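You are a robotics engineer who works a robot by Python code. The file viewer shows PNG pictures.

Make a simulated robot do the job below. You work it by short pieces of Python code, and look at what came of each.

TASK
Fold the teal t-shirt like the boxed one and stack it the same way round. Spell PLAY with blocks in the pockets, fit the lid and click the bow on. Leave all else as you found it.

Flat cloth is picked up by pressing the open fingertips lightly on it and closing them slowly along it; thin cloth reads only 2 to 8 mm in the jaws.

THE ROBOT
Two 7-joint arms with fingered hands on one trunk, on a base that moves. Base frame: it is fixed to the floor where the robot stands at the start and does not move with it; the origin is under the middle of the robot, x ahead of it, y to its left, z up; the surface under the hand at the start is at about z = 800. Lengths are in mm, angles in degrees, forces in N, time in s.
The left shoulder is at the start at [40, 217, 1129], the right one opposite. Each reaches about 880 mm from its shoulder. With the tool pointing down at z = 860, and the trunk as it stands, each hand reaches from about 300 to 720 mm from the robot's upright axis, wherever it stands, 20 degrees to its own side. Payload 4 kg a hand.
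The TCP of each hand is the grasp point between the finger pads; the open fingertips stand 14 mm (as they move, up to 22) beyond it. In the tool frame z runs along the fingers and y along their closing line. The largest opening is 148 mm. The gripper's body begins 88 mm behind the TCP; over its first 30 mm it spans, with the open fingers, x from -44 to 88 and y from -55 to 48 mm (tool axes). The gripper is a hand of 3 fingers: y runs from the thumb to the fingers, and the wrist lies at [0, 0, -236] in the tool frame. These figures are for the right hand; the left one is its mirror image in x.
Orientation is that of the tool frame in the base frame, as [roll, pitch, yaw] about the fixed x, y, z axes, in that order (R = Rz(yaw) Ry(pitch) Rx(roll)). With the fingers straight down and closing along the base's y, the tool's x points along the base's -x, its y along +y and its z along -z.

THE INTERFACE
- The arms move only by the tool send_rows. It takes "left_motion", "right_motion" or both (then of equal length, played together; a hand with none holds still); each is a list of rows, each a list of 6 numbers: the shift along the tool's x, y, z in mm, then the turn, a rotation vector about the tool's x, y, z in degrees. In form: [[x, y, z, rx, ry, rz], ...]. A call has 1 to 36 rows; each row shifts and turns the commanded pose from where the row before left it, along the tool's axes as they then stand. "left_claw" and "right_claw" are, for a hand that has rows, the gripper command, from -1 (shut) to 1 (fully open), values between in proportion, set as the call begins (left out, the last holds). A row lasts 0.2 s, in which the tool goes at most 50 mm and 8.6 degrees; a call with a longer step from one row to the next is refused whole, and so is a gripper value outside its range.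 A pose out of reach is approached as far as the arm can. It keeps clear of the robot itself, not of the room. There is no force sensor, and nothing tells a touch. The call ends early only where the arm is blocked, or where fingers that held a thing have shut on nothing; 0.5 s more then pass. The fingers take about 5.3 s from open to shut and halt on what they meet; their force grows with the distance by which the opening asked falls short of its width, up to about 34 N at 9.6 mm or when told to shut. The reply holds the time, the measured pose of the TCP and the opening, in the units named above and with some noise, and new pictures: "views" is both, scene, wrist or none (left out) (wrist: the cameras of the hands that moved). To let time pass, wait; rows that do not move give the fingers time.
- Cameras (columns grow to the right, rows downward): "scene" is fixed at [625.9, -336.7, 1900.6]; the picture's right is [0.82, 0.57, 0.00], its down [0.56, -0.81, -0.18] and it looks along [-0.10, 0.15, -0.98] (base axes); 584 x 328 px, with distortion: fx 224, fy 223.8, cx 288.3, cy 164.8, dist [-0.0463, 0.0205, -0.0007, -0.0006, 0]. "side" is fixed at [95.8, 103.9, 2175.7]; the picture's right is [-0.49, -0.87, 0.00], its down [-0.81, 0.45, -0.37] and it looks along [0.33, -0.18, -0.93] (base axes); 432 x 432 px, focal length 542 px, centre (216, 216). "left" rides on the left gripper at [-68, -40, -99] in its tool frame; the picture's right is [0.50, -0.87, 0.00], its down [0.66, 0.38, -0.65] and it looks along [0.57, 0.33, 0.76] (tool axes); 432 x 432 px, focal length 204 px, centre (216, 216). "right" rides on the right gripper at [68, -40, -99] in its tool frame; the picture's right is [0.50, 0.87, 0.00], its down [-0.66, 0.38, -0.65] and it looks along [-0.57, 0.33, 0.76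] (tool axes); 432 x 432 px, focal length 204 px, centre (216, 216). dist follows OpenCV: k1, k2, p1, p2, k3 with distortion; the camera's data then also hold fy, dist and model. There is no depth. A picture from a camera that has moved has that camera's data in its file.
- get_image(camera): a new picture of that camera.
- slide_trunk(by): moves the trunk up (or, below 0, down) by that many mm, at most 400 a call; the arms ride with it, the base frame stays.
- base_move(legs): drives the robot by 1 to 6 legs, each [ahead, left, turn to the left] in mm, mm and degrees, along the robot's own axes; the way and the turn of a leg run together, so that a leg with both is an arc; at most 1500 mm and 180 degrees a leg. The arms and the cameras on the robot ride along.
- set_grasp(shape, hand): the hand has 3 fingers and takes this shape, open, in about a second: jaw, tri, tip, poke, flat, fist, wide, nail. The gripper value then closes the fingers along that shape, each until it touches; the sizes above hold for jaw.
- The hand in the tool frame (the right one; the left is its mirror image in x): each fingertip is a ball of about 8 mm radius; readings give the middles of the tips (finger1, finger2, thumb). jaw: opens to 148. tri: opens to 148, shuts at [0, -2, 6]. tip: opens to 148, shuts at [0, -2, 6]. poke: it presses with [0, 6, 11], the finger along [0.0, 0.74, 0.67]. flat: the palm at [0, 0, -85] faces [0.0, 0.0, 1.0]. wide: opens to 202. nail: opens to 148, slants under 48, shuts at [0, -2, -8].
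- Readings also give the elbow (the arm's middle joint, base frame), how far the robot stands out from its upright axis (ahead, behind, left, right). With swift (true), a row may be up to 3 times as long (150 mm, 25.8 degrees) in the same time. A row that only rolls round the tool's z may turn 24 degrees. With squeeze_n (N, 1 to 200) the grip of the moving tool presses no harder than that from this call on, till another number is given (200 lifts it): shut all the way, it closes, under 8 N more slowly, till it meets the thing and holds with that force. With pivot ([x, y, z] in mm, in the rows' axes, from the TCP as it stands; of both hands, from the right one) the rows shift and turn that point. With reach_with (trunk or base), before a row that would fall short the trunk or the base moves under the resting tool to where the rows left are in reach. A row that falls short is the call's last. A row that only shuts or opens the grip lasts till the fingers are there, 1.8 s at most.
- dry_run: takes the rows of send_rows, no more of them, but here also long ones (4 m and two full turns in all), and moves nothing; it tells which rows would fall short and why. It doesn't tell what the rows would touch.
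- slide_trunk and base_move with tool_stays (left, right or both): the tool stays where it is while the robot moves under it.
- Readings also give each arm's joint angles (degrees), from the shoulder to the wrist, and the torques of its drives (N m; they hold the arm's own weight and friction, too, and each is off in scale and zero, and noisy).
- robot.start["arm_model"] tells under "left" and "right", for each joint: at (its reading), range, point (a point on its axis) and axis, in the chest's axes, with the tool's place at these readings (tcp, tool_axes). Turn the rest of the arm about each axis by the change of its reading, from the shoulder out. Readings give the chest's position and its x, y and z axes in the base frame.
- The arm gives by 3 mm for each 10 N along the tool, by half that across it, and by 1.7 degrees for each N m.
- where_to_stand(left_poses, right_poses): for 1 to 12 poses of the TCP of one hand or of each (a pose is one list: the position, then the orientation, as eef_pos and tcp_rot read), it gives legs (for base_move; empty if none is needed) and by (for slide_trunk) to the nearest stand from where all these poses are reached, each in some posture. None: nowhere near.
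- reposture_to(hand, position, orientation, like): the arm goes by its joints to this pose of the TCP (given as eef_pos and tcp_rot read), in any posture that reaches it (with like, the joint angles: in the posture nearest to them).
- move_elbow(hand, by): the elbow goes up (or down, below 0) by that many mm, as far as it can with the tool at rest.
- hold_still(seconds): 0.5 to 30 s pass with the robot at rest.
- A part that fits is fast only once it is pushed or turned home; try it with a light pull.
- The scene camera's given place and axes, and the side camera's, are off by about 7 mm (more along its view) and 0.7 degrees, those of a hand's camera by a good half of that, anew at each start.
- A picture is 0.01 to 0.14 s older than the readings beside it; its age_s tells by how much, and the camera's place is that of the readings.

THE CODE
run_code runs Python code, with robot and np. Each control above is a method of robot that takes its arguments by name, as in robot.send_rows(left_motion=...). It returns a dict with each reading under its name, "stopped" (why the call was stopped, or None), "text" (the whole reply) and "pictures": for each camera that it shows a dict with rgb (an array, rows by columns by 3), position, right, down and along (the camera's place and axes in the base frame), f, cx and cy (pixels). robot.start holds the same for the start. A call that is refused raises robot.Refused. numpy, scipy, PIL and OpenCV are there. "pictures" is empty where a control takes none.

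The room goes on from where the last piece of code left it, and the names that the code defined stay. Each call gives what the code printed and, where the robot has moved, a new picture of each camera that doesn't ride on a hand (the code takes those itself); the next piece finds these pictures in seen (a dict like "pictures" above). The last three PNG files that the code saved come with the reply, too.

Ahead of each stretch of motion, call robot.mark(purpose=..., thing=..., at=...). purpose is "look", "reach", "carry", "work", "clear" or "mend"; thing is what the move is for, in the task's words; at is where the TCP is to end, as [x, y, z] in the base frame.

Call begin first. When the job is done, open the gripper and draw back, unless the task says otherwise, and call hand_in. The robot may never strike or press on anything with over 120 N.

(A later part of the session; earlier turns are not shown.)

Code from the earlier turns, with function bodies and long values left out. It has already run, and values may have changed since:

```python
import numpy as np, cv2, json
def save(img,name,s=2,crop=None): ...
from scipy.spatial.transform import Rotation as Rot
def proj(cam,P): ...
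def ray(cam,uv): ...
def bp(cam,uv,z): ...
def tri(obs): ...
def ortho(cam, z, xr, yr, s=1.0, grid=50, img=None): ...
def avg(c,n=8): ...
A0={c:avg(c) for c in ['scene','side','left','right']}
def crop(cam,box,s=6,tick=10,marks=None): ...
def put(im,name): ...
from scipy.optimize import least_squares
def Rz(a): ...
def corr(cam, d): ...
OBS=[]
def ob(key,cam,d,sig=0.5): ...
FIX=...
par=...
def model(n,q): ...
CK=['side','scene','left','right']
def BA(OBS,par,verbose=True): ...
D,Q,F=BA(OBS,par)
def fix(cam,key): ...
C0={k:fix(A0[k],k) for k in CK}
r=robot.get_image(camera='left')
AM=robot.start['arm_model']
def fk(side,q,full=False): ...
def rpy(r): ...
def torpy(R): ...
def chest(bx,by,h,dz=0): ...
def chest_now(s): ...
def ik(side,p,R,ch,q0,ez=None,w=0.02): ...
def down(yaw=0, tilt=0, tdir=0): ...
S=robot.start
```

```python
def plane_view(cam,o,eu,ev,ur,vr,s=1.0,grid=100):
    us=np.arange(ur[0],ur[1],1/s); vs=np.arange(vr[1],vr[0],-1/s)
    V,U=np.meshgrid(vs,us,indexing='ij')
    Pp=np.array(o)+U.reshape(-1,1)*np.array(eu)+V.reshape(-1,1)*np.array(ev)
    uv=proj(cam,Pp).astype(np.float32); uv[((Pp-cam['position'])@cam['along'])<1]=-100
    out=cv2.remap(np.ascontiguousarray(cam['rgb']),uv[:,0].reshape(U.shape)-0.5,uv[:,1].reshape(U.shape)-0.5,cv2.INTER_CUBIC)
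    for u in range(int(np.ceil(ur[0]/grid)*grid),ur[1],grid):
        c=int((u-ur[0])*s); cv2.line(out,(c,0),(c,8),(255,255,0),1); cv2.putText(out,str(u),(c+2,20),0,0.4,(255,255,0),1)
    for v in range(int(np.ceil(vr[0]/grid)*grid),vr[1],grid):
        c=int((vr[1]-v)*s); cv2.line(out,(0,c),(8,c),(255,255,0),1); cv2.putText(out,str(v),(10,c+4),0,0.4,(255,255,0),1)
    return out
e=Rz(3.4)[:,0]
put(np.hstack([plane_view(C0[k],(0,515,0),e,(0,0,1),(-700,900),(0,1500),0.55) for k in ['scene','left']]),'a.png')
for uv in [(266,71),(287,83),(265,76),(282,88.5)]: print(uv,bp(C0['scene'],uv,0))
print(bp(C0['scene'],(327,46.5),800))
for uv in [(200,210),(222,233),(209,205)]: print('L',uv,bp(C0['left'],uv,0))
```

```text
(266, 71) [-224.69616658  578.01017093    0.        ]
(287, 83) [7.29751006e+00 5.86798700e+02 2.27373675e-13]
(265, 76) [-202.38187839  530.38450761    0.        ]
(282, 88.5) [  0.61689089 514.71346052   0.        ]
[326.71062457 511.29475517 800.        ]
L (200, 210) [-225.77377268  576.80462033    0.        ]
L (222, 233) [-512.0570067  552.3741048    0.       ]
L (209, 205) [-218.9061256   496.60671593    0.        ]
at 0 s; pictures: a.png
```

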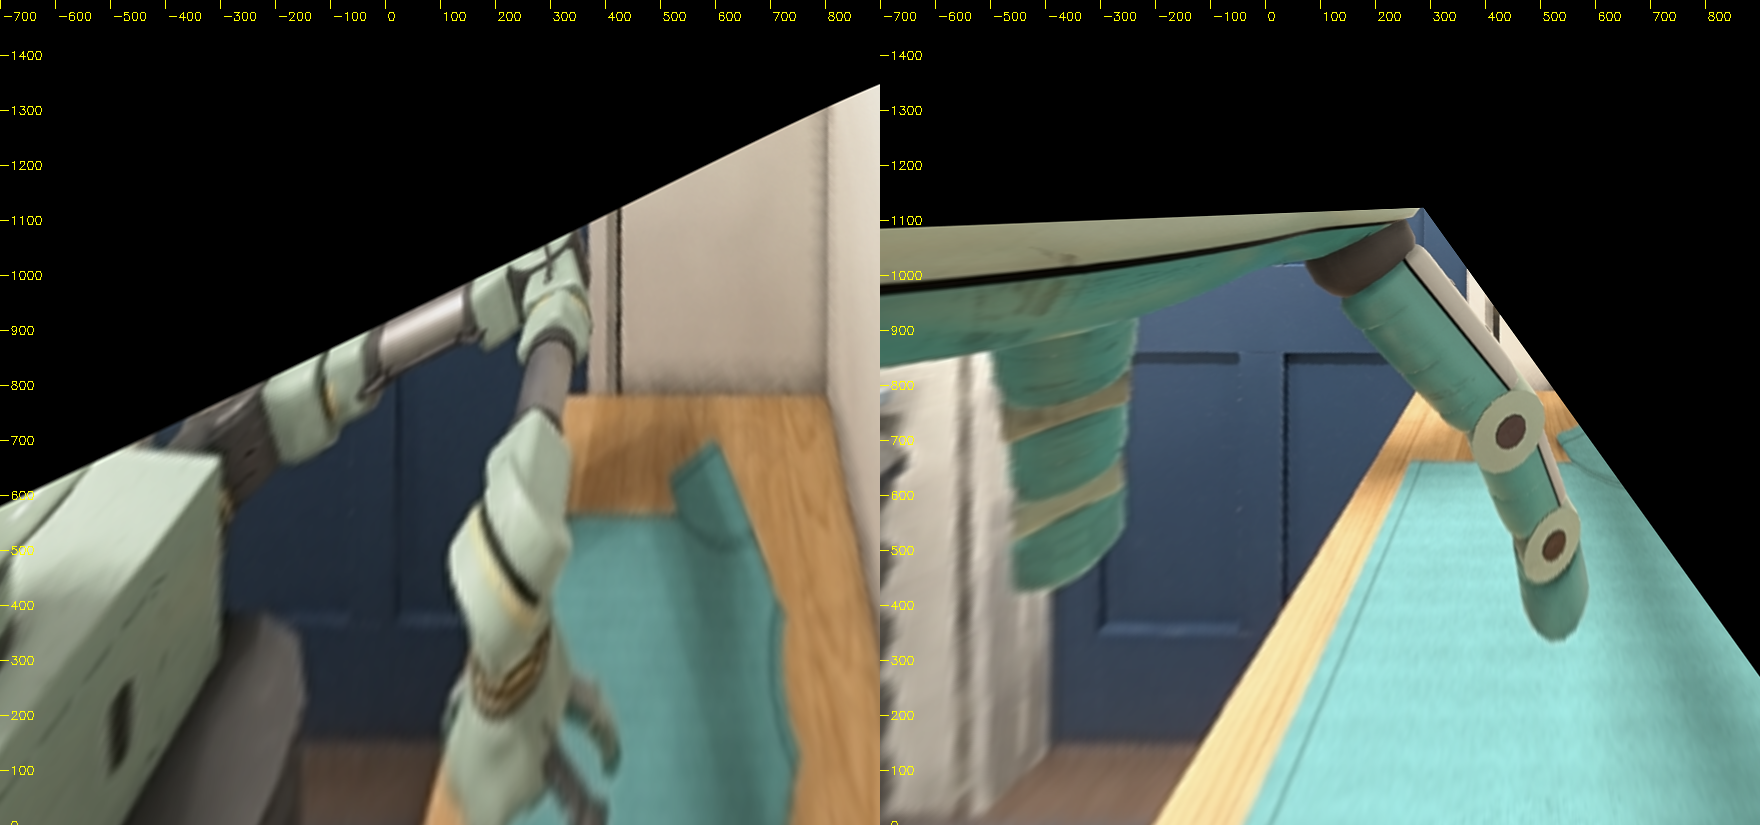

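```python
from scipy.interpolate import PchipInterpolator, CubicSpline
from scipy.spatial.transform import RotationSpline, Slerp
ST=dict(robot.start); CMD={}
def pose(h,s=None):
    s=s or ST; return np.array(s[h+'_eef_pos'],float),rpy(s[h+'_tcp_rot'])
def sync(*hs):
    for h in hs or('left','right'): CMD[h]=pose(h)
sync()
def upd(r):
    for k,v in r.items():
        if k!='pictures': ST[k]=v
    return r
def show(hs=('left','right'),tq=False):
    for h in hs:
        p,R=pose(h)
        print(h,p,ST[h+'_tcp_rot'],'dev',np.round(p-CMD[h][0],1),'w',ST[h+'_grip_width'],'tips',ST[h+'_fingertips'],'\n   q',ST[h+'_joint angles'],'elb',ST[h+'_elbow'],ST[h+'_joint torques'] if tq else '')
    print('t',ST['t'],'stopped',ST['stopped'],'base',ST['robot x, y, heading'],'chest',ST['chest position'])
def curve(start,wps,n,ease=True,knots=None):
    Ps=np.array([start[0]]+[np.array(w[0],float) for w in wps]); Rs=[start[1]]
    for w in wps: Rs.append(w[1] if w[1] is not None else Rs[-1])
    Rr=Rot.from_matrix(np.array(Rs))
    if knots is None:
        d=np.linalg.norm(np.diff(Ps,axis=0),axis=1); a=np.degrees((Rr[:-1].inv()*Rr[1:]).magnitude())
        t=np.r_[0,np.cumsum(np.maximum(np.maximum(d,a*3),1e-3))]; t/=t[-1]
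    else: t=np.r_[0,knots]
    s=np.arange(1,n+1)/n
    if ease: s=0.5*s+0.5*(1-np.cos(np.pi*s))/2
    s=np.clip(s,0,1)
    pp=PchipInterpolator(t,Ps)(s); rr=Slerp(t,Rr)(s).as_matrix()
    return list(zip(pp,rr))
def torows(start,poses):
    rows=[];p,R=start
    for p2,R2 in poses:
        rows.append([float(x) for x in np.r_[R.T@(np.array(p2)-p),np.degrees(Rot.from_matrix(R.T@R2).as_rotvec())]]); p,R=np.array(p2,float),R2
    return rows
def claw(w): return float(np.clip(2*w/148-1,-1,1))
def play(L=None,R=None,lw=None,rw=None,dry=False,**kw):
    a={}
    for h,ps,w in(('left',L,lw),('right',R,rw)):
        if ps is not None:
            a[h+'_motion']=torows(CMD[h],ps)
            if w is not None and not dry: a[h+'_claw']=claw(w)
    if dry:
        r=robot.dry_run(**a); print('DRY',r['text']); return r
    r=upd(robot.send_rows(**a,**kw))
    for h,ps in(('left',L),('right',R)):
        if ps is not None: CMD[h]=(np.array(ps[-1][0],float),ps[-1][1])
    if r['stopped'] or 'short' in r['text']: print('!!',r['text'])
    return r
def go(L=None,R=None,n=10,knots=None,ease=True,**kw):
    return play(curve(CMD['left'],L,n,ease,knots) if L else None,curve(CMD['right'],R,n,ease,knots) if R else None,**kw)
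SO=np.array([348.1,244.7,0]); SA=3.6
def sh(u,v,z): return SO+Rz(SA)@np.array([u,v,z],float)
gL=sh(256,-176,0); gR=sh(28,-104.5,0); print(gL,gR)
RL=down(SA-30); RR=down(SA)
L=[(gL+[0,0,890],RL)]; R=[((368,-170,985),None),((375,20,975),RR),(gR+[0,0,890],RR)]
r=go(L,R,n=20,dry=True)
```

```text
[614.64597391  85.1216688    0.        ] [382.60635769 142.16434143   0.        ]
DRY every row is in reach
left fingertips at the last pose, as now bent (base frame): [[695.0, 92.0, 885.0], [568.0, 155.0, 885.0], [577.0, 13.0, 885.0]]
right fingertips at the last pose, as now bent (base frame): [[308.0, 180.0, 885.0], [450.0, 189.0, 885.0], [387.0, 61.0, 885.0]]
at 0 s; pictures: scene, side
```

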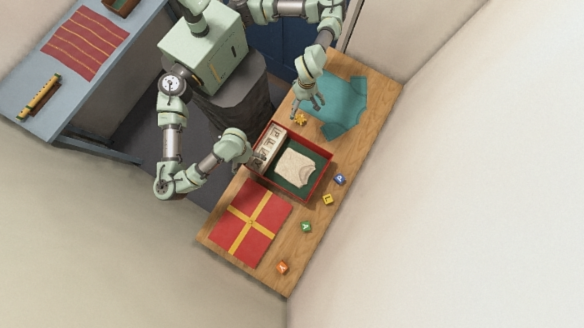

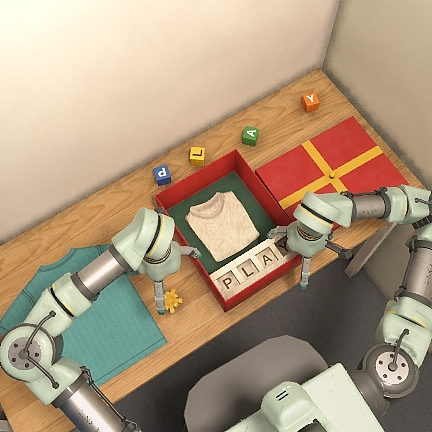

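```python
robot.mark(purpose='reach',thing='teal t-shirt, right sleeve and hem corner',at=[float(x) for x in gL+[0,0,890]])
r=go(L,R,n=20,lw=38,rw=38); show(tq=True)
H1={k:avg(k,4) for k in ['left','right']}
put(np.hstack([crop(H1[k],(0,0,432,432),2,20) for k in H1]),'a.png')
```

```text
left [613.3  86.5 890.7] [-180.0, -0.2, 153.4] dev [-1.3  1.4  0.7] w 38.6 tips [[-23.9, 13.5, 6.1], [21.9, 12.8, 5.9], [0.3, -26.9, 5.6]] 
   q [94.5, 13.3, -99.5, 62.3, -114.1, 102.1, -100.1] elb [402.0, 272.0, 1152.0] [20.2, 0.5, 3.97, -0.37, 0.12, -0.35, -0.23]
right [381.9 143.1 890.9] [-179.7, 0.0, -176.2] dev [-0.7  0.9  0.9] w 37.0 tips [[23.1, 13.8, 6.5], [-22.8, 13.6, 5.5], [-1.6, -27.4, 6.5]] 
   q [80.9, -8.9, -80.0, 92.5, -144.3, 127.5, 140.4] elb [393.0, -131.0, 1078.0] [15.72, -1.27, 6.59, 1.54, 0.23, 0.1, -0.02]
t 5.3 stopped None base [-0.6, -0.6, -0.1] chest [5.8, 1.1, 1127.9]
at 5 s; pictures: scene, side, a.png
```

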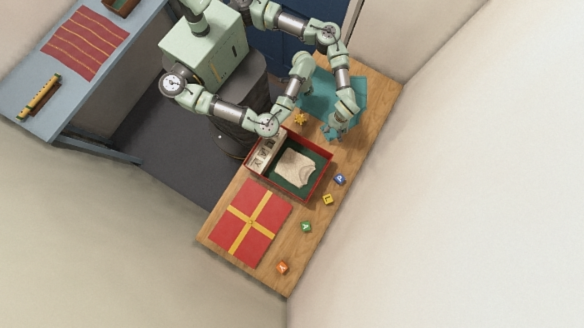

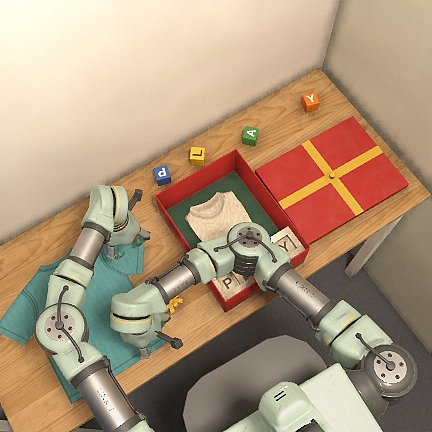

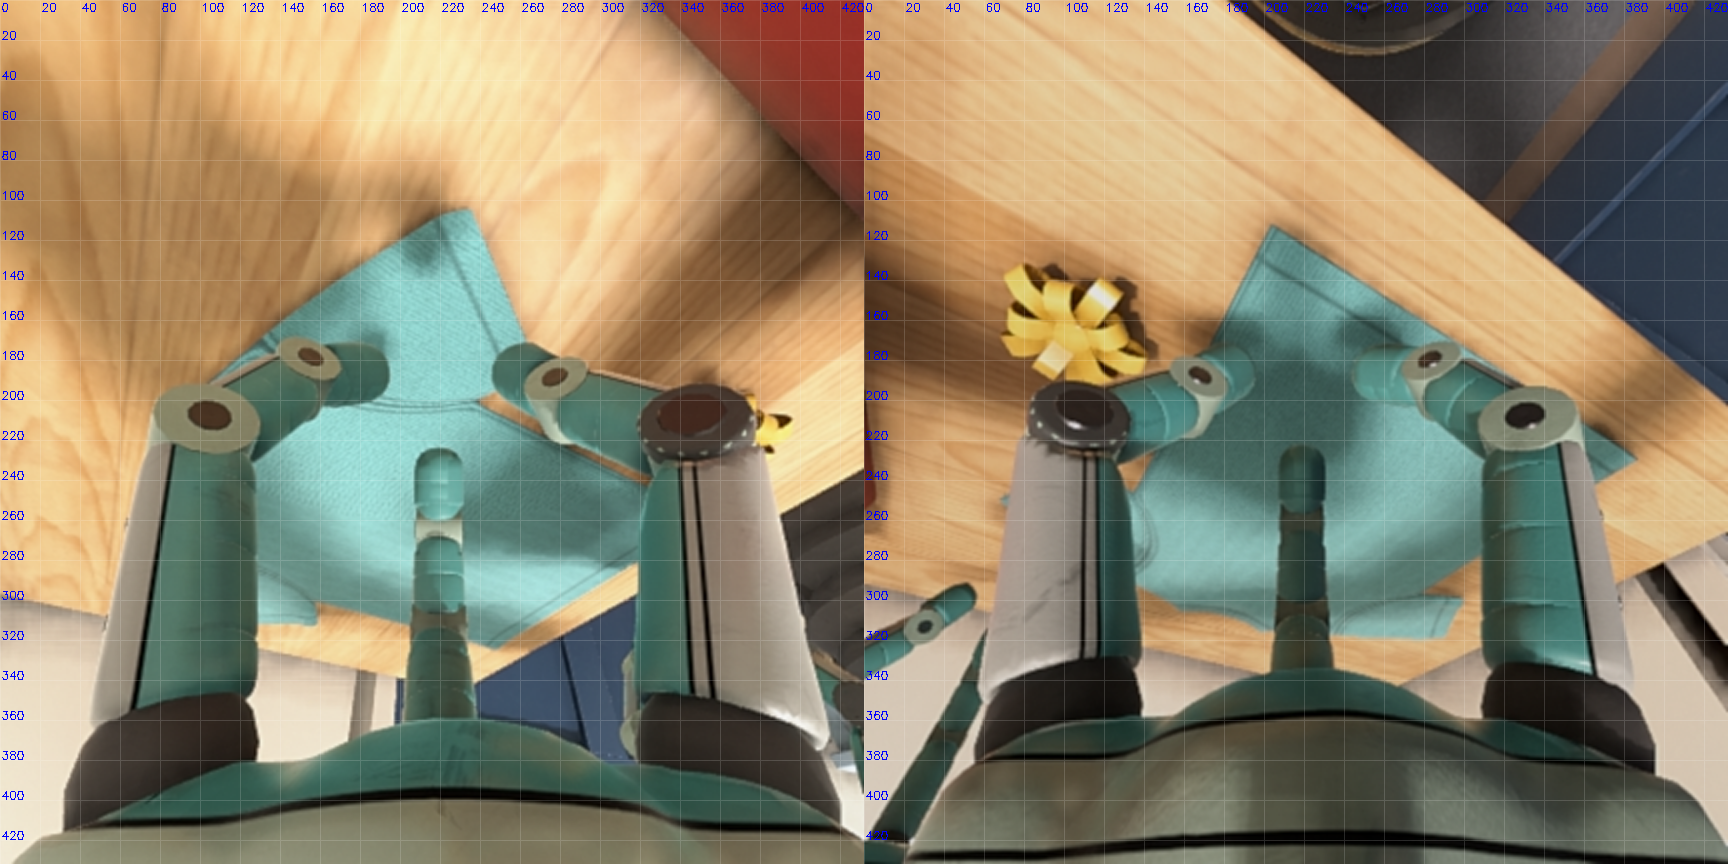

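```python
A1={k:avg(k,6) for k in ['side','scene']}
put(np.vstack([crop(H1['left'],(130,90,400,340),4),crop(H1['right'],(130,90,400,340),4)]),'a.png')
put(crop(A1['side'],(240,100,432,290),7),'b.png')
put(crop(A1['side'],(0,170,200,432),5),'c.png')
```

```text
at 5 s; pictures: a.png, b.png, c.png
```

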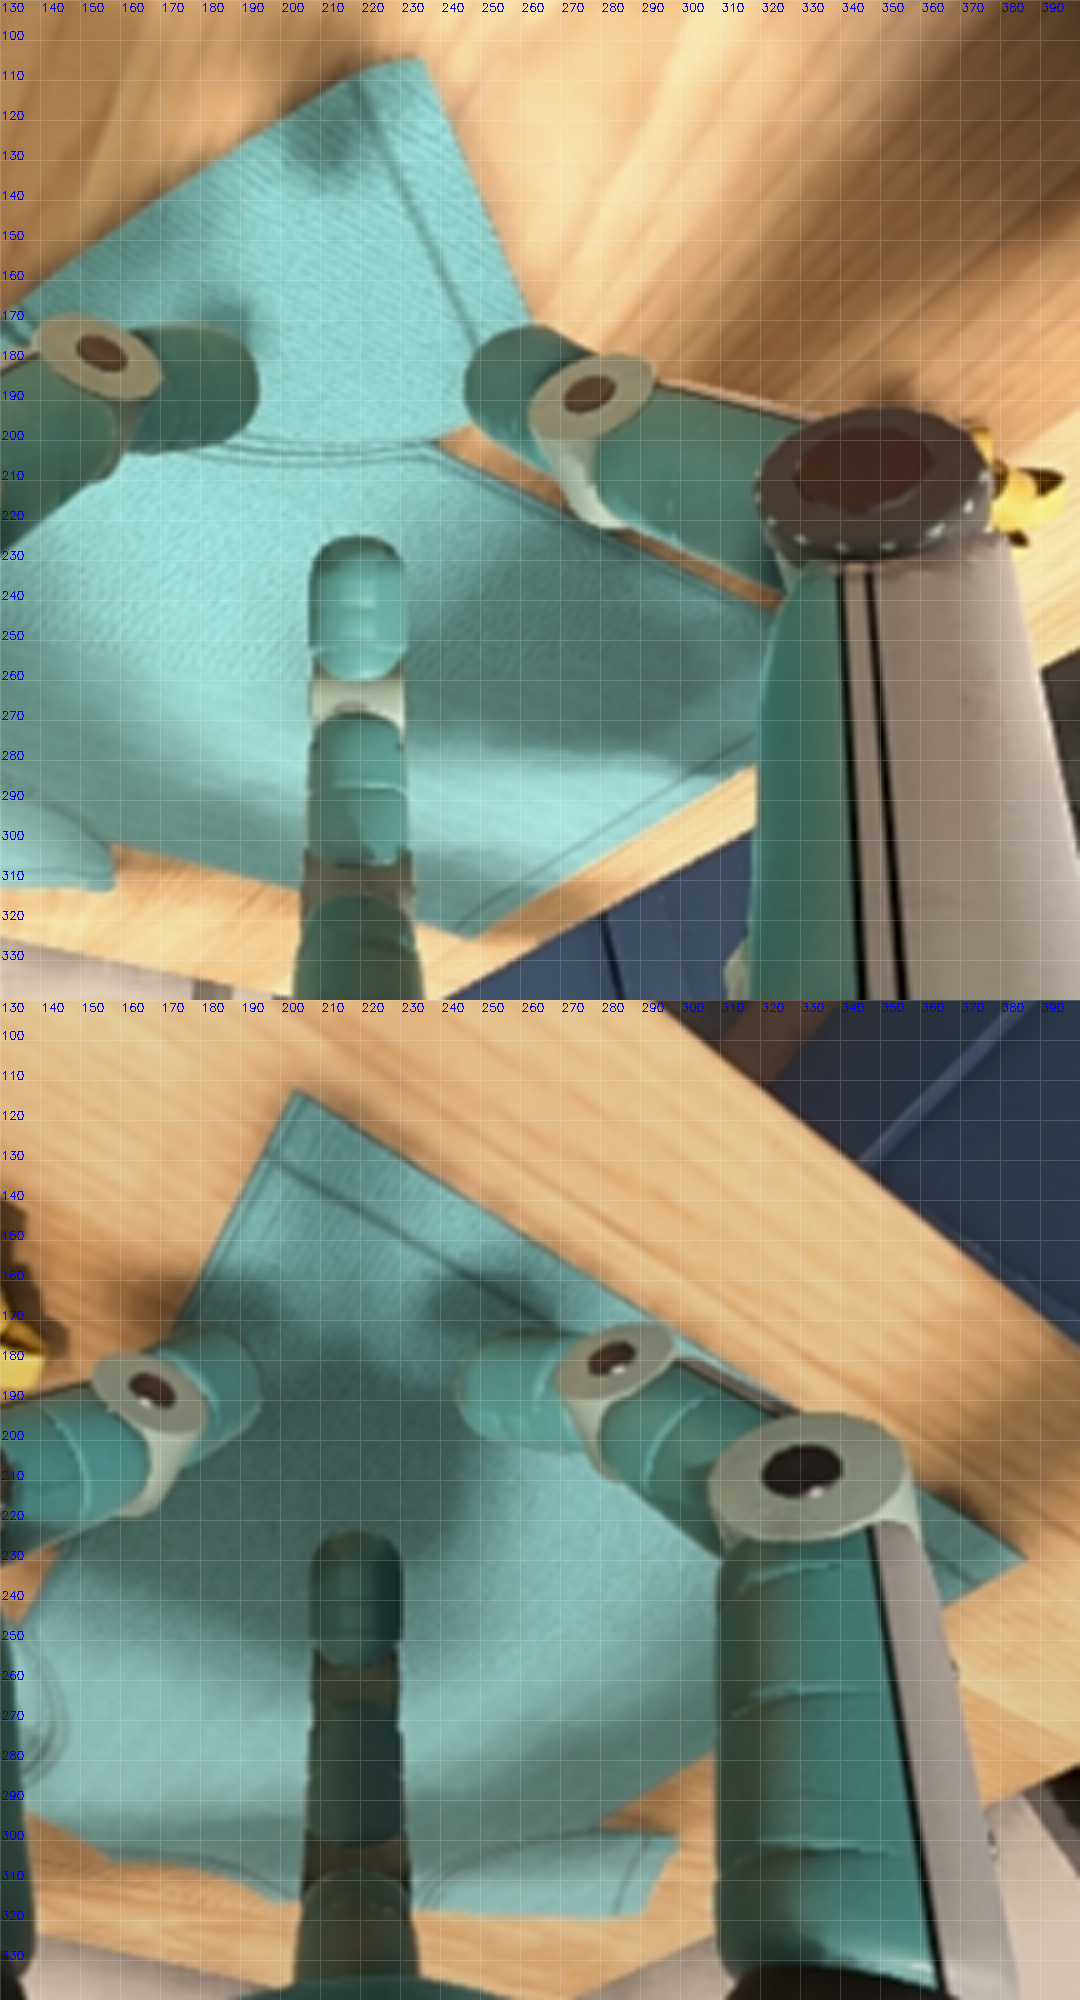

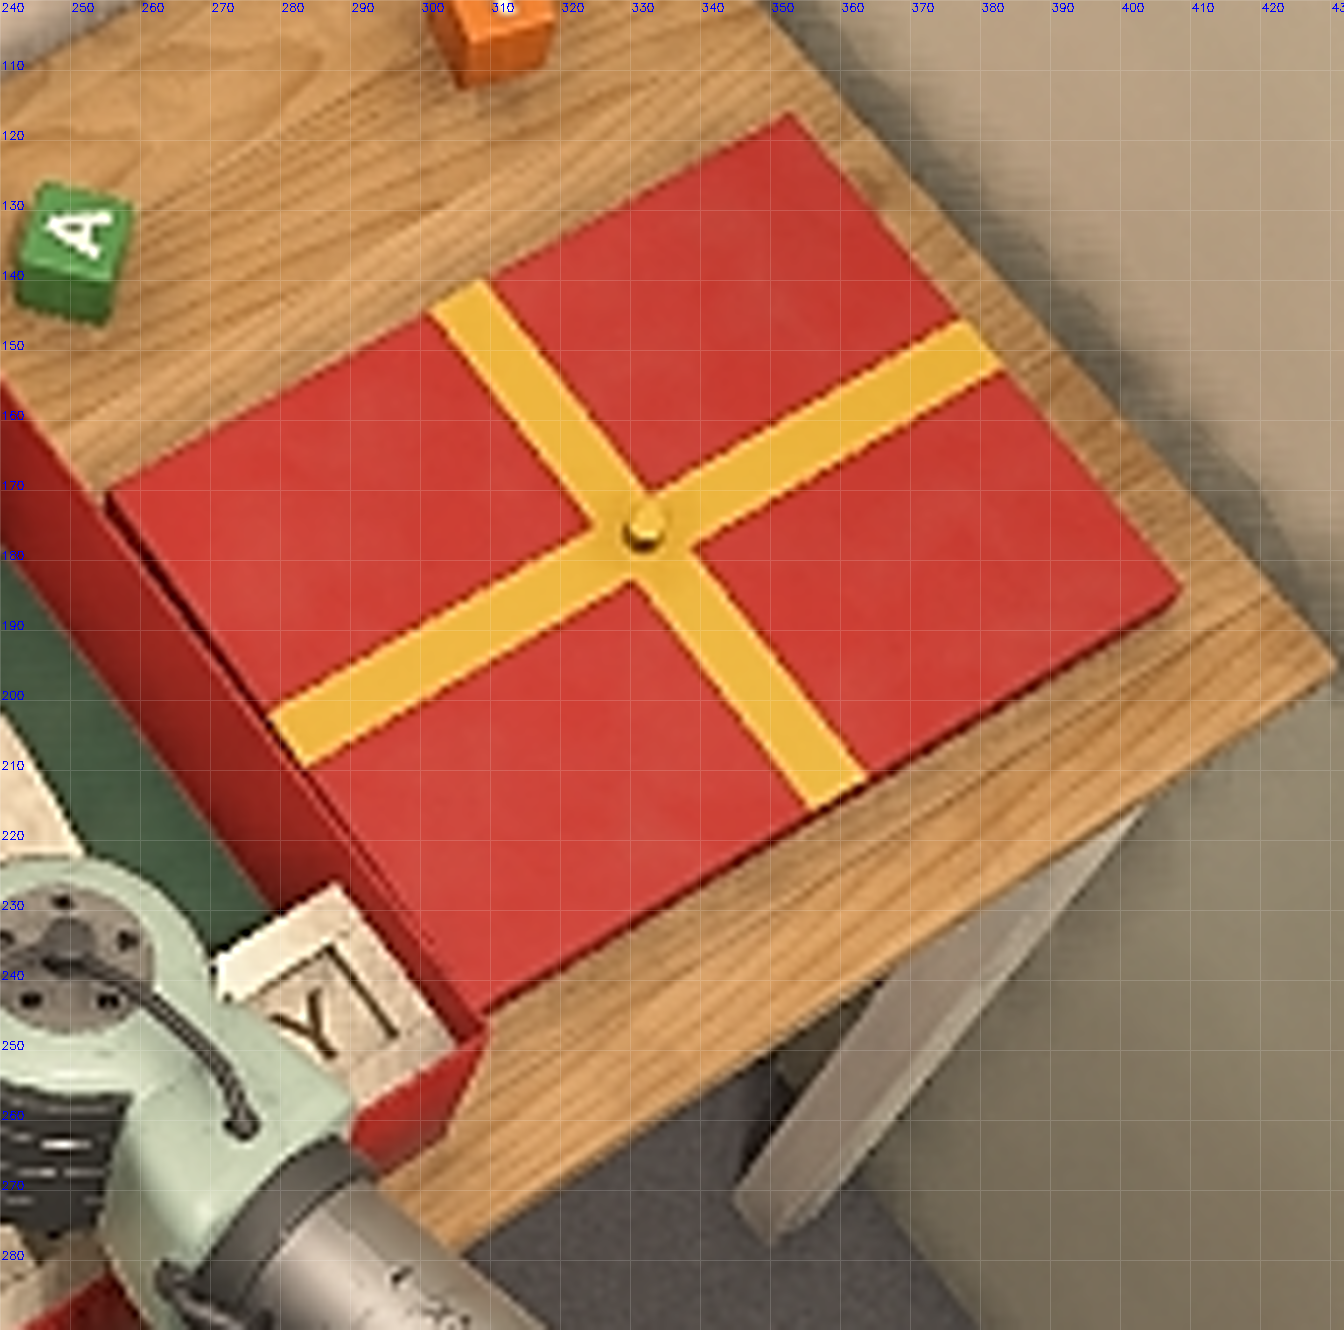

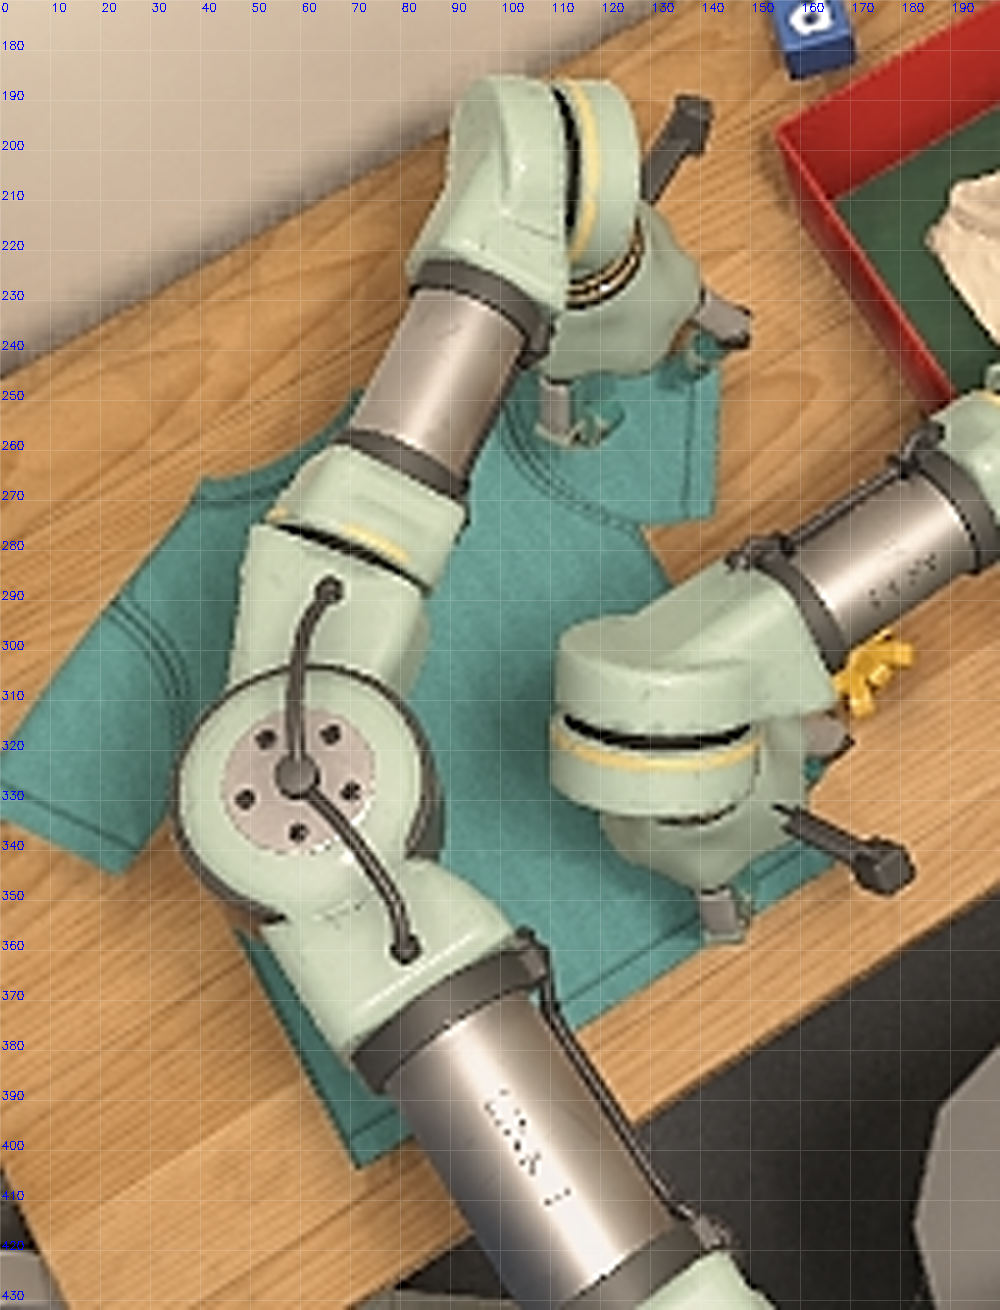

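```python
ob('left',H1['left'],dict(s_stR=(235.2,104.2),s_pitR=(238.8,200.3),s_hemL=(248.3,324.5),s_slL=(158.8,312.8),s_pitL=(158.3,301)),0.7)
ob('right',H1['right'],dict(s_hemR=(204.3,112.3),s_hemL=(387,229.5),s_slL=(299.8,299),s_stL=(290.8,318.8),s_pitL=(279,297.3)),0.7)
ob('side',A0['side'],dict(lT_nr=(409,183.5),bT_nr=(309.6,246.8),bB_nr=(303.3,262.2),p3_fr=(287.4,234.8),t_nr=(431.5,194.5,1),s_hemL=(71.5,404),s_slL=(23.8,344.8),s_slR=(142.7,273.2)))
def tipsw(h,s=None):
    s=s or ST; p,R=pose(h,s); return np.array(s[h+'_fingertips'])@R.T+p
for h in H1: print(h,np.round(proj(H1[h],tipsw(h)),1), np.round(proj(A0[h],tipsw(h,robot.start)),1))
D,Q,F=BA(OBS,Q)
```

```text
left [[175.9 182.1]
 [215.1 229. ]
 [254.1 183.7]] [[ 79.  137.7]
 [215.9 272.6]
 [352.1 137. ]]
right [[255.  185.4]
 [216.6 232.9]
 [175.6 186.6]] [[354.6 139.4]
 [216.8 275.8]
 [ 76.3 139.6]]
side [-1.21 -0.88  4.64  0.37 -0.43  0.32]
scene [ 3.34 -0.45  2.02 -0.1   0.55  0.26]
left [-1.44 -1.93  0.75  0.26 -0.37 -0.16]
right [-1.54 -0.87 -5.59  0.08 -0.   -0.36]
{'zt': (np.float64(800.9), np.float64(2.0)), 'bx': (np.float64(524.4), np.float64(1.1)), 'by': (np.float64(-164.0), np.float64(1.1)), 'ba': (np.float64(3.5), np.float64(0.2)), 'bL': (np.float64(326.1), np.float64(1.3)), 'bW': (np.float64(246.1), np.float64(1.0)), 'bH': (np.float64(119.7), np.float64(1.7)), 'bt': (np.float64(3.8), np.float64(0.9)), 'bf': (np.float64(4.7), np.float64(2.2)), 'lx': (np.float64(534.7), np.float64(1.4)), 'ly': (np.float64(-493.5), np.float64(1.5)), 'la': (np.float64(2.0), np.float64(0.2)), 'lL': (np.float64(257.8), np.float64(1.2)), 'lW': (np.float64(338.0), np.float64(1.4)), 'lH': (np.float64(20.3), np.float64(1.3)), 'rw': (np.float64(26.0), np.float64(0.9)), 'pu': (np.float64(-119.9), np.float64(0.7)), 'pv': (np.float64(-0.3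), np.float64(0.5)), 'pp': (np.float64(56.9), np.float64(0.2)), 'ps': (np.float64(42.4), np.float64(0.3)), 'pz': (np.float64(83.9), np.float64(1.0))}
c_nL [ 649.6 -110.9  816.5]; c_nR [ 654.6 -196.2  813.6]; c_nl [476.4 -96.1 818.1]; c_nr [ 487.1 -233.4  817.6]; c_sL [630.3 -83.6 810.9]; c_sR [ 638.4 -233.7  810.5]; knob [ 535.2 -492.7  837.1]; s_hemL [341.6 377.5 804.9]; s_hemR [358.1 111.8 802.8]; s_nL [701.8 312.  803.8]; s_nR [706.6 222.9 802.9]; s_pitL [546.4 391.3 803.4]; s_pitR [562.2 121.1 802.9]; s_slL [527.6 426.7 805.2]; s_slR [548.5  85.6 803.5]; s_stL [599.6 481.8 803.1]; s_stR [624.5  45.1 803.6]; t_fl [797.9 550.4 800.9]; t_fr [ 873.  -678.7  800.9]; t_nr [ 360.1 -712.8  800.9]; 
rms 0.6671290624886492
[('scene', 's_pitR', [0.4, 1.0]), ('scene', 'fL2', [0.7, 3.6]), ('right', 'bF_fr', [-3.1, -0.2])]
at 5 s; pictures: none, as the robot has not moved
```

```python
robot.mark(purpose='reach',thing='teal t-shirt, stand for folding',at=[float(x) for x in gL+[0,0,890]])
r=upd(robot.base_move(legs=[[50,17,20]],tool_stays='both')); print(r['text']); show()
```

```text
t: 9.1
left_eef_pos: [614.6, 81.0, 891.3]
left_tcp_rot: [179.7, -0.1, 153.2]
left_grip_width: 38.6
left_shape: jaw
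left_fingertips: [[-23.9, 13.5, 6.1], [21.9, 12.8, 5.9], [0.3, -26.9, 5.6]]
left_joint angles: [93.6, -16.2, -98.8, 44.0, -113.4, 103.6, -109.2]
left_joint torques: [17.59, -0.05, 2.77, -0.88, 0.3, -0.18, -0.25]
left_elbow: [377.0, 234.0, 1146.0]
right_eef_pos: [382.6, 139.2, 890.9]
right_tcp_rot: [-180.0, 0.0, -176.8]
right_grip_width: 37.0
right_shape: jaw
right_fingertips: [[23.1, 13.8, 6.5], [-22.8, 13.6, 5.5], [-1.6, -27.4, 6.5]]
right_joint angles: [76.5, 12.8, -75.2, 121.3, -146.9, 136.0, 161.2]
right_joint torques: [15.29, -0.35, 6.11, 1.59, 0.16, -0.06, 0.04]
right_elbow: [508.0, -97.0, 1052.0]
trunk travel left (down, up): [-300.0, 206.0]
robot x, y, heading: [45.6, 28.4, 19.6]
stands out: [620.0, 280.0, 280.0, 340.0]
chest position: [51.7, 26.0, 1128.6]
chest axes: [[0.9422, 0.335, -0.0051], [-0.335, 0.9422, 0.0008], [0.0051, 0.001, 1.0]]
left [614.6  81.  891.3] [179.7, -0.1, 153.2] dev [-0.  -4.1  1.3] w 38.6 tips [[-23.9, 13.5, 6.1], [21.9, 12.8, 5.9], [0.3, -26.9, 5.6]] 
   q [93.6, -16.2, -98.8, 44.0, -113.4, 103.6, -109.2] elb [377.0, 234.0, 1146.0] 
right [382.6 139.2 890.9] [-180.0, 0.0, -176.8] dev [-0.  -3.   0.9] w 37.0 tips [[23.1, 13.8, 6.5], [-22.8, 13.6, 5.5], [-1.6, -27.4, 6.5]] 
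   q [76.5, 12.8, -75.2, 121.3, -146.9, 136.0, 161.2] elb [508.0, -97.0, 1052.0] 
t 9.1 stopped None base [45.6, 28.4, 19.6] chest [51.7, 26.0, 1128.6]
at 9 s; pictures: scene, side
```

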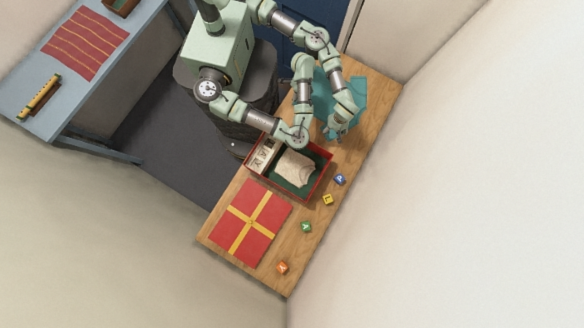

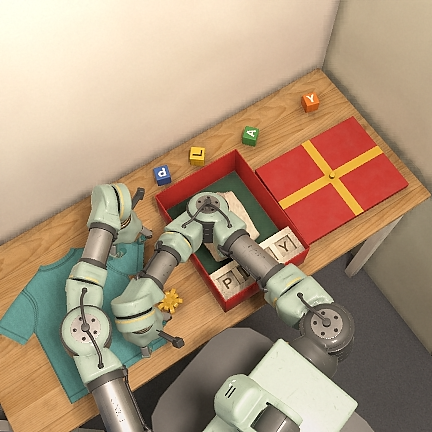

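```python
sync()
H2={k:avg(k,3) for k in ['left','right']}
put(np.hstack([crop(fix(H2[k],k),(130,80,400,340),3,marks=[F[n] for n in F if n.startswith('s_')]) for k in H2]),'a.png')
ch=chest_now(ST)
for ez in [None,1040,1080,1120]:
    q=np.array(ST['right_joint angles'])
    for p,R in [(sh(28,-104,815),down(SA)),(sh(28,-47,825),down(SA,40,93.6)),(sh(28,104,815),down(SA)),(sh(28,47,825),down(SA,40,-86.4))]:
        q,e,pts=ik('right',p,R,ch,q,ez)
        print(ez,np.round(p),np.round(q),round(e,1),'elbow',np.round(pts[3]))
```

```text
None [383. 143. 815.] [  68.   14.  -81.  118. -154.  129.  160.] 0.0 elbow [ 495. -108.  999.]
None [379. 200. 825.] [  84.  -20. -107.   67. -141.  148.  134.] 0.0 elbow [ 419.   87. 1083.]
None [370. 350. 815.] [  72.  -18.  -82.   70. -152.  120.  151.] 0.0 elbow [ 414.   75. 1028.]
None [373. 293. 825.] [  46.    9.  -63.  116. -164.   96.  160.] 0.0 elbow [ 422. -106.  884.]
1040 [383. 143. 815.] [  76.   15.  -90.  118. -142.  115.  171.] 0.0 elbow [ 508. -107. 1040.]
1040 [379. 200. 825.] [  79.  -18. -101.   67. -162.  164.  120.] 1.8 elbow [ 420.   81. 1059.]
1040 [370. 350. 815.] [  74.  -18.  -85.   70. -146.  115.  154.] 0.0 elbow [ 419.   75. 1040.]
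1040 [373. 293. 825.] [  59.   13.  -76.  113. -149.   82.  172.] 15.8 elbow [ 471. -111.  949.]
1080 [383. 143. 815.] [  78.   14.  -92.  117. -138.  111.  172.] 4.8 elbow [ 511. -105. 1054.]
1080 [379. 200. 825.] [  83.  -19. -106.   67. -143.  150.  133.] 0.0 elbow [ 419.   86. 1080.]
1080 [370. 350. 815.] [  82.  -18.  -95.   70. -128.  102.  163.] 0.0 elbow [ 426.   78. 1080.]
1080 [373. 293. 825.] [  61.   13.  -78.  111. -146.   80.  172.] 22.1 elbow [ 478. -111.  962.]
1120 [383. 143. 815.] [  80.   14.  -94.  116. -134.  108.  172.] 10.7 elbow [ 513. -103. 1067.]
1120 [379. 200. 825.] [  91.  -22. -118.   67. -116.  130.  144.] 0.0 elbow [ 411.   99. 1120.]
1120 [370. 350. 815.] [  90.  -19. -106.   70. -111.   89.  168.] 0.0 elbow [ 424.   85. 1120.]
1120 [373. 293. 825.] [  64.   14.  -80.  110. -141.   76.  172.] 29.5 elbow [ 486. -110.  978.]
at 9 s; pictures: a.png
```

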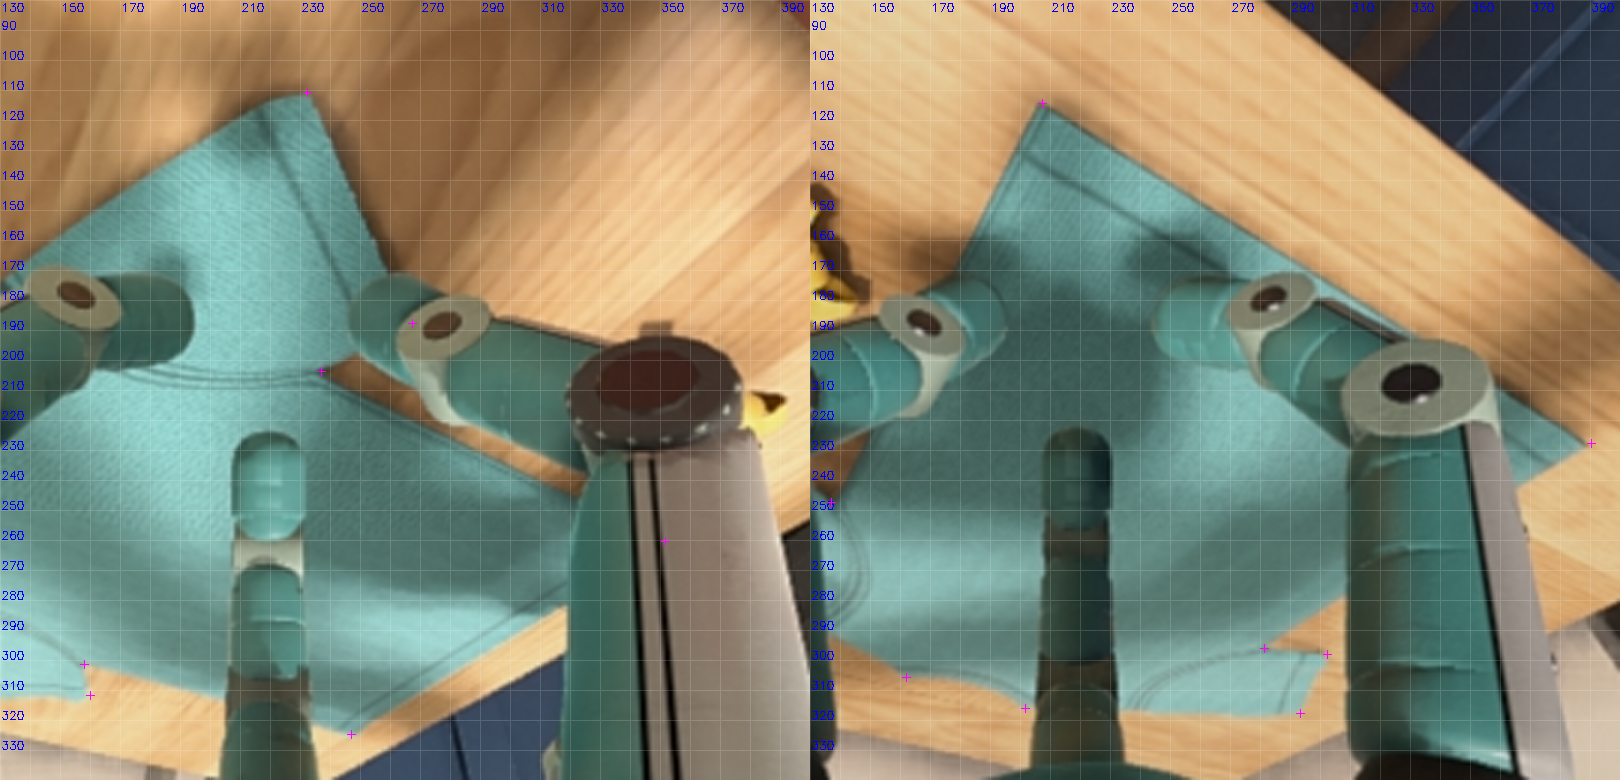

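```python
# finger knuckle places in the tool frame (left hand camera)
cl=fix(H1['left'],'left'); pL=np.array([613.3,86.5,890.7]); RLm=rpy([-180.0,-0.2,153.4])
def intool(cam,uv,p,R,az,off):
    o,d=ray(cam,uv); o=R.T@(o-p); d=R.T@d
    er=np.array([np.cos(np.radians(az)),np.sin(np.radians(az)),0]); n=np.cross([0,0,1],er)
    if n@o<0: n=-n
    t=(off-n@o)/(n@d); x=o+t*d; return round(x@er,1),round(x[2],1)
print('knuckle',intool(cl,(104.5,207.5),pL,RLm,150,8),'distal',intool(cl,(155.3,178.3),pL,RLm,150,8),'disc r',intool(cl,(77,210),pL,RLm,150,8))
gL=sh(254,-177,0); gR=sh(28,-103,0)
RR=down(SA+120)
robot.mark(purpose='reach',thing='teal t-shirt, right sleeve and hem corner',at=[float(x) for x in gL+[0,0,817]])
r=go([(gL+[0,0,850],RL)],[(gR+[0,0,865],down(SA+60)),(gR+[0,0,850],RR)],n=18); show(tq=True)
```

```text
knuckle (np.float64(53.4), np.float64(-39.8)) distal (np.float64(41.6), np.float64(-8.6)) disc r (np.float64(60.0), np.float64(-45.3))
left [611.6  86.  850.3] [179.9, 0.2, 153.7] dev [-1.1  2.   0.3] w 38.6 tips [[-23.9, 13.5, 6.1], [21.9, 12.8, 5.9], [0.3, -26.9, 5.6]] 
   q [91.1, -15.0, -103.6, 46.3, -109.1, 96.4, -104.8] elb [378.0, 242.0, 1129.0] [17.96, 0.3, 3.04, -0.25, 0.27, -0.36, -0.28]
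right [381.6 144.3 849.8] [-179.9, 0.1, -56.3] dev [-0.9  0.6 -0.2] w 37.0 tips [[23.1, 13.8, 6.5], [-22.8, 13.6, 5.5], [-1.6, -27.4, 6.5]] 
   q [87.8, 13.6, -95.9, 120.0, -127.7, 103.3, 60.4] elb [516.0, -98.0, 1112.0] [14.53, -0.78, 6.34, 0.9, 0.09, 0.04, 0.09]
t 14.3 stopped None base [45.6, 28.4, 19.6] chest [51.6, 26.0, 1128.1]
at 14 s; pictures: scene, side
```

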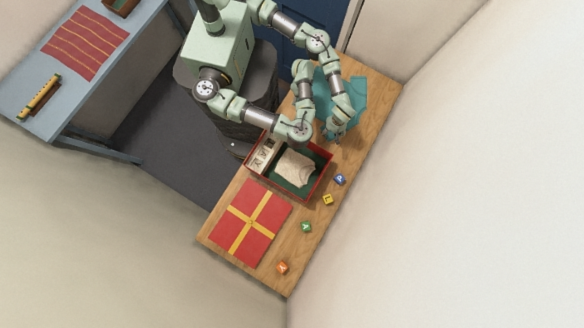

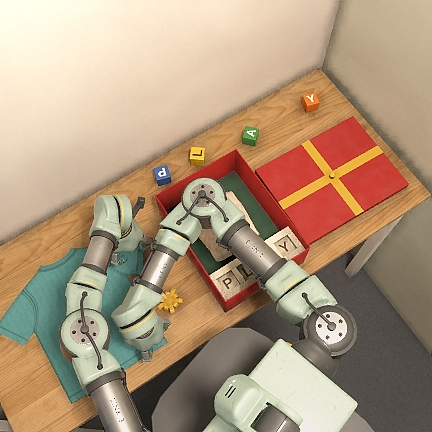

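```python
r=go([(gL+[1,-1.5,819],RL)],[(gR+[0.5,-0.5,819],RR)],n=6); show(tq=True)
r=go([(gL+[1,-1.5,815.5],RL)],[(gR+[0.5,-0.5,815.5],RR)],n=2); show(tq=True)
def hands(name='a.png',box=(100,80,340,320),s=3,n=2,hs=('left','right')):
    H={k:avg(k,n) for k in hs}
    put(np.hstack([crop(H[k],box,s,20) for k in H]),name); return H
H3=hands()
```

```text
left [612.7  84.4 819.3] [179.9, 0.2, 153.7] dev [-1.   1.9  0.3] w 38.6 tips [[-23.9, 13.5, 6.1], [21.9, 12.8, 5.9], [0.3, -26.9, 5.6]] 
   q [87.8, -16.1, -104.6, 43.6, -109.7, 93.8, -104.8] elb [377.0, 235.0, 1108.0] [17.38, -1.27, 2.62, -0.46, 0.18, -0.34, -0.21]
right [381.6 144.7 818.7] [-179.9, 0.1, -56.3] dev [-1.4  1.5 -0.3] w 37.0 tips [[23.1, 13.8, 6.5], [-22.8, 13.6, 5.5], [-1.6, -27.4, 6.5]] 
   q [84.7, 13.4, -98.6, 118.9, -131.0, 101.2, 61.0] elb [514.0, -97.9, 1091.0] [14.76, -0.07, 6.11, 1.75, 0.12, 0.02, 0.06]
t 16.0 stopped None base [45.6, 28.4, 19.6] chest [51.6, 25.9, 1128.2]
left [612.6  84.4 816.8] [-180.0, 0.2, 153.7] dev [-1.1  1.9  1.3] w 38.6 tips [[-23.9, 13.5, 6.1], [21.9, 12.8, 5.9], [0.3, -26.9, 5.6]] 
   q [87.5, -16.2, -104.7, 43.4, -109.8, 93.6, -104.8] elb [377.0, 235.0, 1106.0] [17.33, -1.17, 1.6, -0.95, 0.16, -0.3, -0.25]
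right [381.6 144.4 817. ] [-179.9, 0.2, -56.3] dev [-1.4  1.2  1.5] w 37.2 tips [[22.9, 13.8, 6.0], [-22.9, 12.1, 6.4], [-1.6, -27.4, 6.5]] 
   q [84.5, 13.5, -98.7, 118.9, -131.2, 101.0, 61.0] elb [514.0, -98.0, 1090.0] [13.63, 0.06, 5.03, 1.41, 0.08, -0.1, 0.03]
t 16.6 stopped None base [45.6, 28.4, 19.6] chest [51.4, 25.8, 1128.2]
at 17 s; pictures: scene, side, a.png
```

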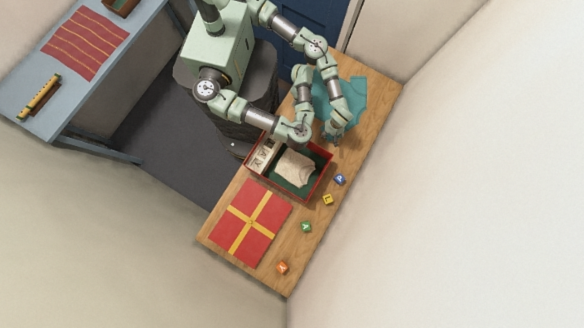

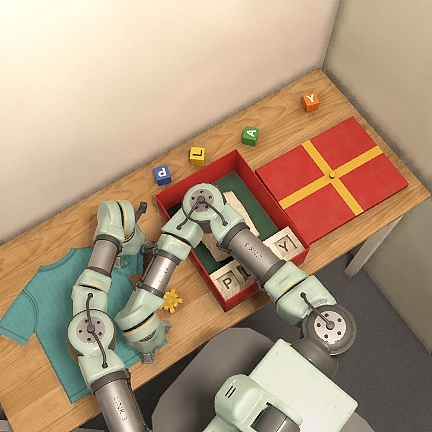

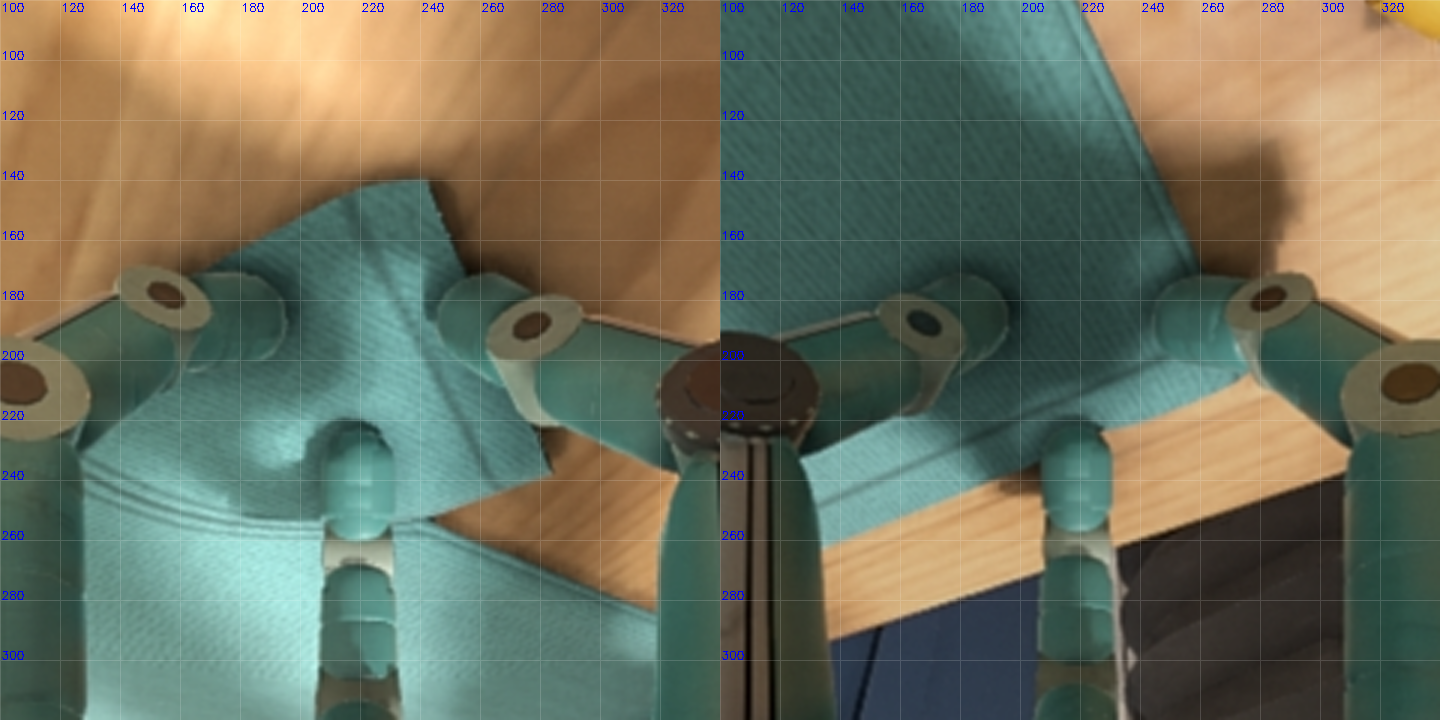

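```python
robot.mark(purpose='work',thing='teal t-shirt, pinch right sleeve and hem corner',at=[float(x) for x in CMD['left'][0]])
dL=Rz(SA-30)@[0,7,0]; dR=Rz(SA)@[0,7,0]
r=go([(CMD['left'][0]+dL,RL)],[(CMD['right'][0]+dR,RR)],n=8,ease=False,lw=0,rw=0); show(tq=True)
H4=hands()
```

```text
left [614.7  89.  817.6] [-179.9, 0.1, 153.8] dev [-2.1  0.2  2.1] w 0.0 tips [[-6.7, 4.9, 6.8], [9.4, 5.1, 7.3], [0.0, -7.0, 6.8]] 
   q [88.1, -16.4, -106.7, 42.0, -106.8, 92.7, -105.9] elb [377.0, 234.0, 1109.0] [15.48, -0.27, 1.02, -2.36, -0.27, -0.67, -0.29]
right [381.8 150.3 817.3] [-179.8, 0.1, -56.4] dev [-0.8  0.2  1.8] w 0.0 tips [[8.7, 4.4, 5.7], [-8.3, 5.8, 5.5], [0.0, -6.9, 6.4]] 
   q [84.5, 12.6, -98.6, 117.6, -131.0, 101.0, 60.7] elb [513.0, -92.0, 1090.0] [13.08, -1.79, 5.59, 0.98, 0.14, -0.4, 0.02]
t 20.3 stopped None base [45.6, 28.4, 19.6] chest [50.4, 25.3, 1128.2]
at 20 s; pictures: scene, side, a.png
```

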